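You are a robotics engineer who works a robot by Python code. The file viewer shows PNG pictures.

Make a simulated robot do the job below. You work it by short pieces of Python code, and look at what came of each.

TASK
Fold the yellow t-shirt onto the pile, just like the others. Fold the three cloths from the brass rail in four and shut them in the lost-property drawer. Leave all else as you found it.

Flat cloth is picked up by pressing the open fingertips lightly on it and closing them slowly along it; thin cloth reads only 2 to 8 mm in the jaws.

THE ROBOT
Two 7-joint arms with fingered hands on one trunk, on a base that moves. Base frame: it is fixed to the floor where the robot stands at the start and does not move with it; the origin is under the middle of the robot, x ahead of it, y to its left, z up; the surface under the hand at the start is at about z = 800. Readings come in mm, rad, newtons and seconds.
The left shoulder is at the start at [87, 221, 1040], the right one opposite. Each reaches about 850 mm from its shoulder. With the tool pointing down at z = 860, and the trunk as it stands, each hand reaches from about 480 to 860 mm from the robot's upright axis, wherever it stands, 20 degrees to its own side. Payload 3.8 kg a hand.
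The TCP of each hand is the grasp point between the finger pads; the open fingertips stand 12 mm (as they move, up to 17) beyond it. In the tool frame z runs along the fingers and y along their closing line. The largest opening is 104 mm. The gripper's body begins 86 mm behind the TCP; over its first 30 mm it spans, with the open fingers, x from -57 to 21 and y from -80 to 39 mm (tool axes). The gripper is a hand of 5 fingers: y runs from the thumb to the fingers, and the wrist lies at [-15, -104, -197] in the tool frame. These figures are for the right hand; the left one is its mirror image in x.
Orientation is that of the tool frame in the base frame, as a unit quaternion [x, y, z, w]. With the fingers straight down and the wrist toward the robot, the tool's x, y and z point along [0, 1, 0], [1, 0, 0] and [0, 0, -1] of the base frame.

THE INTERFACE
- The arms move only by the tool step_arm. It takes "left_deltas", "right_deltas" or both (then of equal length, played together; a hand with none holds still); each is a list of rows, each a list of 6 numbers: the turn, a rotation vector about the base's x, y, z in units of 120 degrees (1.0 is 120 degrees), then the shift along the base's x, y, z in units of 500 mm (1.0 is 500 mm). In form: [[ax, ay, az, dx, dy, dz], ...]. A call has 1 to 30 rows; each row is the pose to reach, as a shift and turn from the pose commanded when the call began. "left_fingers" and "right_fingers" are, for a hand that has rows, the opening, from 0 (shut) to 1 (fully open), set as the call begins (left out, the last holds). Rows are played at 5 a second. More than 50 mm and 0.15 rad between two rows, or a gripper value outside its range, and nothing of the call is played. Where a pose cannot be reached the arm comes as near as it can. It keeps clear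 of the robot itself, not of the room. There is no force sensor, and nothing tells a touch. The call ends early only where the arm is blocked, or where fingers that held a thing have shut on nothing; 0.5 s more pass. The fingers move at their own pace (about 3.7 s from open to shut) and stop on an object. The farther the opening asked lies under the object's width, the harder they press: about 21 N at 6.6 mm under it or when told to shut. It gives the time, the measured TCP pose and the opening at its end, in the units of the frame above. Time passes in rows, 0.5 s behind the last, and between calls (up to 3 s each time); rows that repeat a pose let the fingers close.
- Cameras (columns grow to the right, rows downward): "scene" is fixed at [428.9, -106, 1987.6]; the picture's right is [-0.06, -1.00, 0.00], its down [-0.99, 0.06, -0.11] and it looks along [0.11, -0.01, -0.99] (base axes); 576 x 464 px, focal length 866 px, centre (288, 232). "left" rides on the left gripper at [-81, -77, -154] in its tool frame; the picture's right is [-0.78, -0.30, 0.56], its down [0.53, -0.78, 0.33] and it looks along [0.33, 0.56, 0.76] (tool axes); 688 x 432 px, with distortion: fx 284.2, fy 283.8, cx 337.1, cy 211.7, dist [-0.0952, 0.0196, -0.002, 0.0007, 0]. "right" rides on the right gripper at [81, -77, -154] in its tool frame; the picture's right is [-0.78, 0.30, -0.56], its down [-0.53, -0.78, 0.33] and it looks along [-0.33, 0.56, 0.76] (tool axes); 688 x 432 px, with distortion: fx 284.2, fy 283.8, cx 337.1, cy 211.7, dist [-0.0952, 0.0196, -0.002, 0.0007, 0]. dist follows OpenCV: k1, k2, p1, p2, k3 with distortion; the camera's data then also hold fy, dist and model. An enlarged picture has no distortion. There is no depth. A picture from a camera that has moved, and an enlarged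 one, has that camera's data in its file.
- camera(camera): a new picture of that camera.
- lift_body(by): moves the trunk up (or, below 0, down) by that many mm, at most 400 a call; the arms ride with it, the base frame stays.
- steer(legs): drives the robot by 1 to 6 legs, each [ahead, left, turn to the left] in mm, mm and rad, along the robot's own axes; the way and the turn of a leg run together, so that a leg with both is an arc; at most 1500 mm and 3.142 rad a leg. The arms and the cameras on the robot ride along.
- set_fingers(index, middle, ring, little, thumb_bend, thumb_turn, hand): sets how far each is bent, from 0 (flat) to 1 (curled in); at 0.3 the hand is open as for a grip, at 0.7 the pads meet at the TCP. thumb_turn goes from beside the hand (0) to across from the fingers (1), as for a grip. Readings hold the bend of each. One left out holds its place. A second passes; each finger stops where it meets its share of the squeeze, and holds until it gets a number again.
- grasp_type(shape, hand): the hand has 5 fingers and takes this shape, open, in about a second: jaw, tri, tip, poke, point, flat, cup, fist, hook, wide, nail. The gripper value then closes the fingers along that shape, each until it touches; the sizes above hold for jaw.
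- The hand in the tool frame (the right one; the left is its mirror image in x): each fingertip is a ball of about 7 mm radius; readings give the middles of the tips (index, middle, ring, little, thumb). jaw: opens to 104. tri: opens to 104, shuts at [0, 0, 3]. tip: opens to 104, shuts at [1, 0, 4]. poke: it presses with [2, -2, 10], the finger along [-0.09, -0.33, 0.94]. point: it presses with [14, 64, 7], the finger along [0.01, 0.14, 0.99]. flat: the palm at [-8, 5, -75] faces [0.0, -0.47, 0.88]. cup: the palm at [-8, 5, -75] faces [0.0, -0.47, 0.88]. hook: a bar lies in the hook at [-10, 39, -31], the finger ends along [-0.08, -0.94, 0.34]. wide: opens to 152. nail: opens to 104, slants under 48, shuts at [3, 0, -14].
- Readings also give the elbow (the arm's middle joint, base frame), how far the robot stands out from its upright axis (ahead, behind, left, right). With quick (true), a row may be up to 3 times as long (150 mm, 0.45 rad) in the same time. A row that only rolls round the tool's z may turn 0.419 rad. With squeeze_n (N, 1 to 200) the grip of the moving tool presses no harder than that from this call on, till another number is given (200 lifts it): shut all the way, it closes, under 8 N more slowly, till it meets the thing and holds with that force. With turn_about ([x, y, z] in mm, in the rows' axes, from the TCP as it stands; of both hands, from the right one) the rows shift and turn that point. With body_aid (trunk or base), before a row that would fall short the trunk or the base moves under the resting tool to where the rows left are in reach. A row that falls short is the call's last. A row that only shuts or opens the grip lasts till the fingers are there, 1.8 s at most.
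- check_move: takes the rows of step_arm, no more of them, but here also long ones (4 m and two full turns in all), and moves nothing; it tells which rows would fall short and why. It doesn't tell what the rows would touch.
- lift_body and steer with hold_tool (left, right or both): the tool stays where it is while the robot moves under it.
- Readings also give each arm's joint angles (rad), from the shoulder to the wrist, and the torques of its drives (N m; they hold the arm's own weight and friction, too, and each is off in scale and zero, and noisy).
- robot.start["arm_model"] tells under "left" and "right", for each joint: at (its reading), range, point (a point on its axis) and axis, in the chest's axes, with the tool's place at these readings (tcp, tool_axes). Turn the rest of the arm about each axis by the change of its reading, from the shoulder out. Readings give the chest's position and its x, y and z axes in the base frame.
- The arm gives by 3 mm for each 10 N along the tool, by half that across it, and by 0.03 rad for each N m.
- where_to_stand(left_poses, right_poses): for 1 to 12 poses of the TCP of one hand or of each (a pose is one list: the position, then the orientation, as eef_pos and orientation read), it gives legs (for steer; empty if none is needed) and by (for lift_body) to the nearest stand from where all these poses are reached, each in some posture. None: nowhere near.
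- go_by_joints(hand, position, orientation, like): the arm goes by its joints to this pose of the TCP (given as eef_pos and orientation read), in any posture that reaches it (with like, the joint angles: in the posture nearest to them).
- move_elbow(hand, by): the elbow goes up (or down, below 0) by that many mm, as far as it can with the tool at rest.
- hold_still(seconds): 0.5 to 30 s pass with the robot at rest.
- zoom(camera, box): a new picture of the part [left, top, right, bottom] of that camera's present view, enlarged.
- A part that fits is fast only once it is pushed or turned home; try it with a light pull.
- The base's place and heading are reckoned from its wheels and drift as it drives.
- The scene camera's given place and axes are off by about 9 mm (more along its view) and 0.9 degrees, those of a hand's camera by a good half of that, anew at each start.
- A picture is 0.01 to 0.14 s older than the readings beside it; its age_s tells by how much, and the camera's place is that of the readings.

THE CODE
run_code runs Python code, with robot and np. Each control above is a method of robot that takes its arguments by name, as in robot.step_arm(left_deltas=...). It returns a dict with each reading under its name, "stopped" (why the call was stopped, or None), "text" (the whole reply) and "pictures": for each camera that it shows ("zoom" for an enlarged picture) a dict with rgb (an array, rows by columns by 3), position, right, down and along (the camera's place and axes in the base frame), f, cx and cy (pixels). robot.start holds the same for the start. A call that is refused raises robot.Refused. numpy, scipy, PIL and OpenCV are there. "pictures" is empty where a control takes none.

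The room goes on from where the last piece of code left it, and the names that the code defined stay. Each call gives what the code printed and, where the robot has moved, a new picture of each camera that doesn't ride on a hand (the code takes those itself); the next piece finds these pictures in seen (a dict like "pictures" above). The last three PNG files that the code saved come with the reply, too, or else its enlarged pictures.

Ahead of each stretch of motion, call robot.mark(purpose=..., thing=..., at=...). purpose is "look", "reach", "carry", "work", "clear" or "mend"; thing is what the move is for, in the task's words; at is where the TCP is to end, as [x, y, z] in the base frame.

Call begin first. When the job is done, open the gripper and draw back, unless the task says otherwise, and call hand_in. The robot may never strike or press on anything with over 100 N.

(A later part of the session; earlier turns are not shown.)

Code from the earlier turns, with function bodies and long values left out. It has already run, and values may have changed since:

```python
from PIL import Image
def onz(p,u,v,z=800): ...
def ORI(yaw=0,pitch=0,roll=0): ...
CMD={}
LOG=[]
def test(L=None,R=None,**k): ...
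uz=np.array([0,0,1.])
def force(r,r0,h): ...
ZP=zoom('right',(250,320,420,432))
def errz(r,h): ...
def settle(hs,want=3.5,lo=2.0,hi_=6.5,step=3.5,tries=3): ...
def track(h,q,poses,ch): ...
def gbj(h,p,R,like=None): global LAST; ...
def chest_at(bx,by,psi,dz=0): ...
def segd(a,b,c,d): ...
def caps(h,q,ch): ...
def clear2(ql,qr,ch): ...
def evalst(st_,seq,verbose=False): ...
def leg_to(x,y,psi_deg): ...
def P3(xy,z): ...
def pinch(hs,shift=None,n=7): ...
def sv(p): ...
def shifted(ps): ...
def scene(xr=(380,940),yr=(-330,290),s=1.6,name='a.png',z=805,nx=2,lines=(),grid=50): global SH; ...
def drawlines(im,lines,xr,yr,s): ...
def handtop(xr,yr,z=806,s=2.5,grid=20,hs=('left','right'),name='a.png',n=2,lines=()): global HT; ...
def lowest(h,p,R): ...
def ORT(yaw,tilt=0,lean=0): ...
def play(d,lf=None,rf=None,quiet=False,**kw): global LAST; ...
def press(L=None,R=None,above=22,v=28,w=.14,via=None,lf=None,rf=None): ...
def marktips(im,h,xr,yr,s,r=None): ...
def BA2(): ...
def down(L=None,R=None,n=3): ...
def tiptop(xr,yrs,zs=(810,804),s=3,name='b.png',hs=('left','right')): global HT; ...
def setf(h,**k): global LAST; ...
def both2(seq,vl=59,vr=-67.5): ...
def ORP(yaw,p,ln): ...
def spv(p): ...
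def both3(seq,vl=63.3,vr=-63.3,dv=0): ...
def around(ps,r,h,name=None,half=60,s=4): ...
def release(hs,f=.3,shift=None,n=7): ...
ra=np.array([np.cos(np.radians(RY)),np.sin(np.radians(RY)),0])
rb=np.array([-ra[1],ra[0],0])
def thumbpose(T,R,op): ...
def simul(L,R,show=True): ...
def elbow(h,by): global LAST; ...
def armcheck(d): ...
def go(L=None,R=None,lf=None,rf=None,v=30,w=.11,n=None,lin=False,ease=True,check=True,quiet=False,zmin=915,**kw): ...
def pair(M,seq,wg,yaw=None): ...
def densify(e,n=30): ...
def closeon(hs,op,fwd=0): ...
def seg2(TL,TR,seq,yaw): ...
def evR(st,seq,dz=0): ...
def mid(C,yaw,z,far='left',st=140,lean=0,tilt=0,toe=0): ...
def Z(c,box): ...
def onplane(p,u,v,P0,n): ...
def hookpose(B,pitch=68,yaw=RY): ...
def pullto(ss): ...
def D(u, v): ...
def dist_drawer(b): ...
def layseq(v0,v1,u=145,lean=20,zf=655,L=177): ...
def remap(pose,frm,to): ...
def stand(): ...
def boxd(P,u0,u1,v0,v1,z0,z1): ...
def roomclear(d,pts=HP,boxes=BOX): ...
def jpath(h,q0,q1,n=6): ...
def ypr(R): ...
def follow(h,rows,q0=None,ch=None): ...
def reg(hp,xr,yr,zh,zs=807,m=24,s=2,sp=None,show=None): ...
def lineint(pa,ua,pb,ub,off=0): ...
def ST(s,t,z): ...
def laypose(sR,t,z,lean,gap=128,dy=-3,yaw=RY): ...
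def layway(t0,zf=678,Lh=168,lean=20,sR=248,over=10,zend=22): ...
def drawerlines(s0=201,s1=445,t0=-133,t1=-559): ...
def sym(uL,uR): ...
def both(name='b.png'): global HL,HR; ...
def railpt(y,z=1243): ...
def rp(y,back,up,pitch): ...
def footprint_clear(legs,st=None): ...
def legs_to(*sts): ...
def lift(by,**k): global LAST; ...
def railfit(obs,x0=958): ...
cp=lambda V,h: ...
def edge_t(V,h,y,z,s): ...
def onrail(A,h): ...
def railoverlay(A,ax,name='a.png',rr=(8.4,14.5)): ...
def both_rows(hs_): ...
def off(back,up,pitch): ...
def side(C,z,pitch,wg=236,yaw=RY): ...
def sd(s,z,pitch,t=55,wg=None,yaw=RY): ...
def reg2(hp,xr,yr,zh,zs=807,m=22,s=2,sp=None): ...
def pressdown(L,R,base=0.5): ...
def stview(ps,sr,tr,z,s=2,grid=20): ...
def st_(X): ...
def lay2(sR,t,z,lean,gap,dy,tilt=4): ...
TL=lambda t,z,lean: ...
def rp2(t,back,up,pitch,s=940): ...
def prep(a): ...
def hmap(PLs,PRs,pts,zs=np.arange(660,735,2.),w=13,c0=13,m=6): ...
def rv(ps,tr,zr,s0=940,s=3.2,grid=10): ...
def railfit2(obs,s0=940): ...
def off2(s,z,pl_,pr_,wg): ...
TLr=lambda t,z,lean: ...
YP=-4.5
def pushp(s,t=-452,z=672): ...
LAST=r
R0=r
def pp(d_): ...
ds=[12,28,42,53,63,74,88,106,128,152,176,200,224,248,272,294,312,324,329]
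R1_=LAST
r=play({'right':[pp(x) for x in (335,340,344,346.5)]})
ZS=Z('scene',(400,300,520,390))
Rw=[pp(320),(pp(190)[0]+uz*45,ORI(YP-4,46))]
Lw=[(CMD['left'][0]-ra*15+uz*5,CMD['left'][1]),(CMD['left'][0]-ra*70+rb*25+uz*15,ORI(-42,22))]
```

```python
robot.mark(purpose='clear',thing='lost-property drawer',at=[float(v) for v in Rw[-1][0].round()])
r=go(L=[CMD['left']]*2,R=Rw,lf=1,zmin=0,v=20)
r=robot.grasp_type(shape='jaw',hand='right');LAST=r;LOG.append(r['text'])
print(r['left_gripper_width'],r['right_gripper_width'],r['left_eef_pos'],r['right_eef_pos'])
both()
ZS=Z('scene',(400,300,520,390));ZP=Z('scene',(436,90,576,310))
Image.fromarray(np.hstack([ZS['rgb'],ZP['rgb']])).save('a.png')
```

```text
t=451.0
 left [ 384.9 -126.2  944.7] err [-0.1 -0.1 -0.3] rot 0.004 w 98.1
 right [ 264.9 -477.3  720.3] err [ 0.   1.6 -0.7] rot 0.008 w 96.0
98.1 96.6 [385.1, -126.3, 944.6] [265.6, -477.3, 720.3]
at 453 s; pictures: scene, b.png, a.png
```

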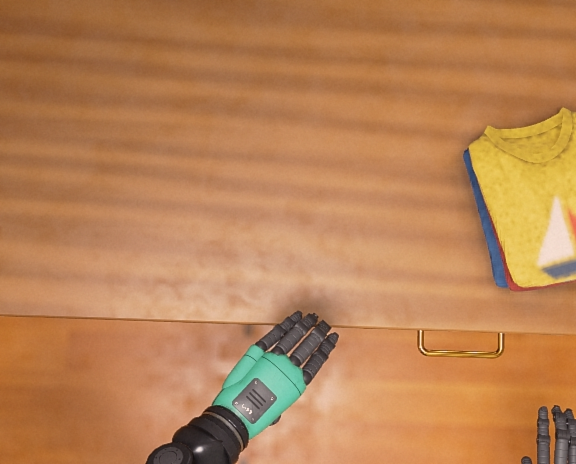

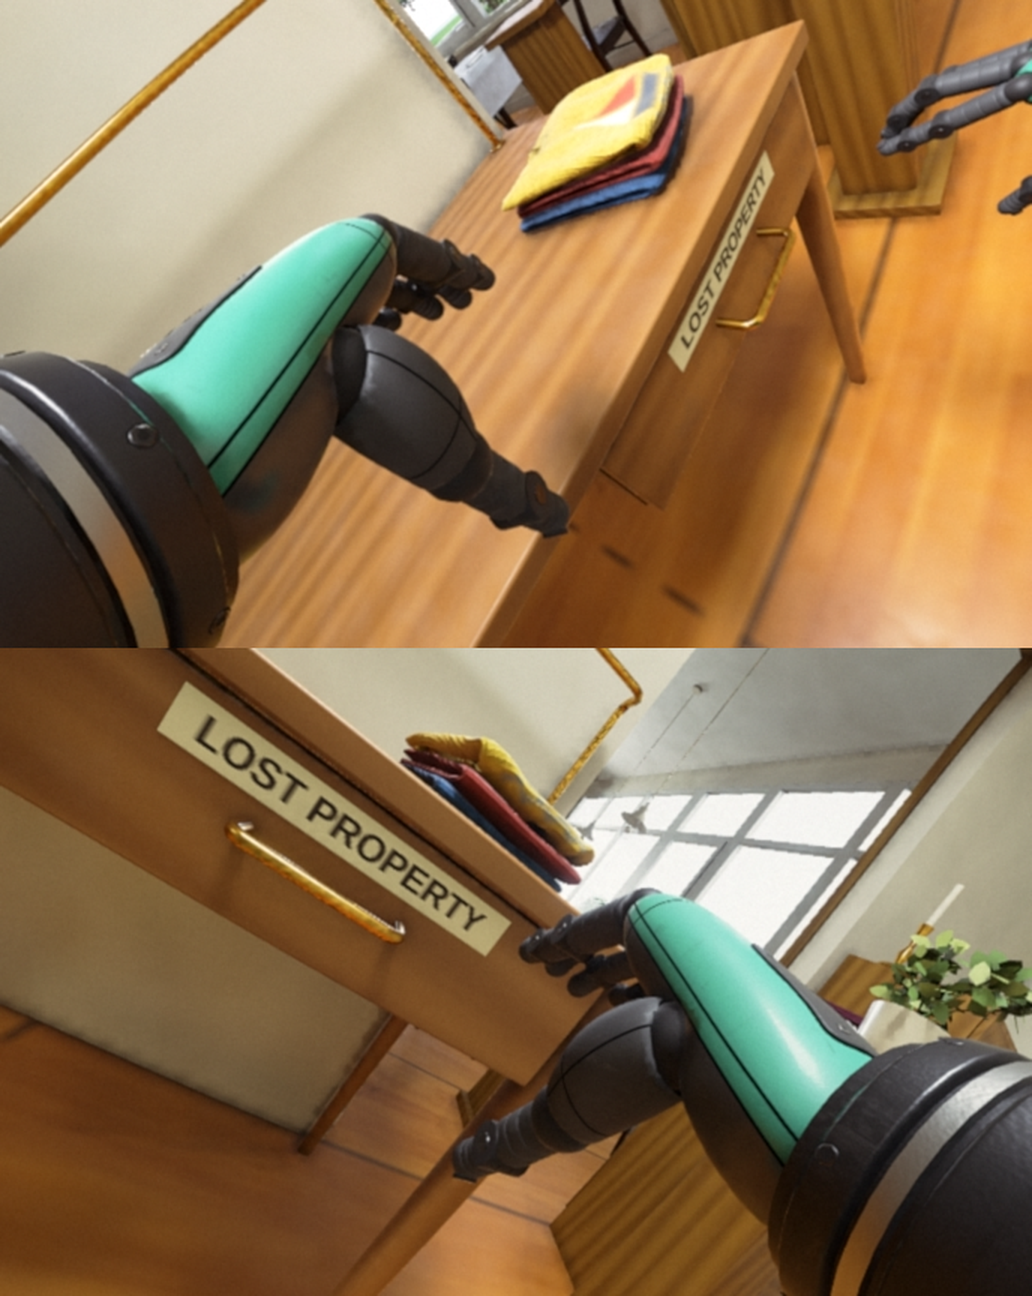

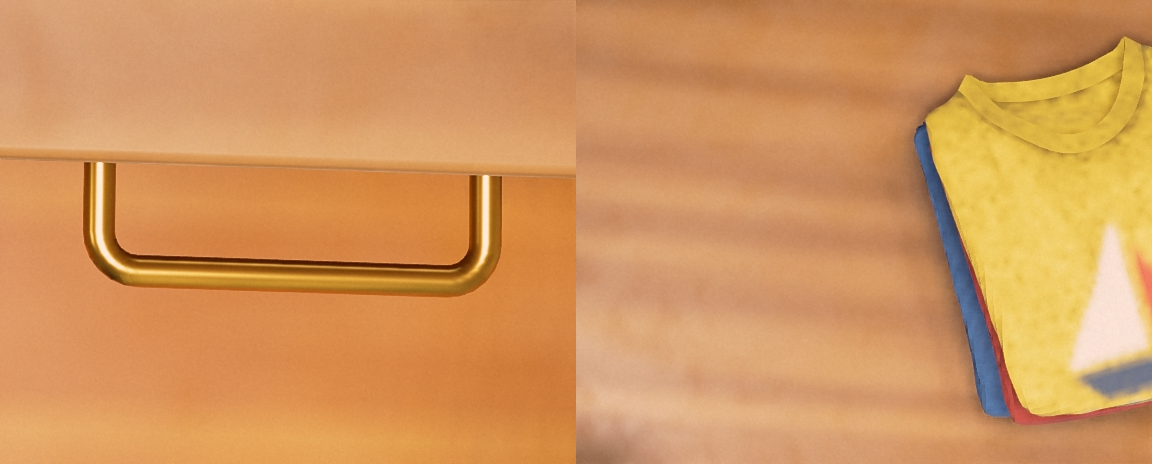

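Request:
hand_in()

```text
Handed in.
```

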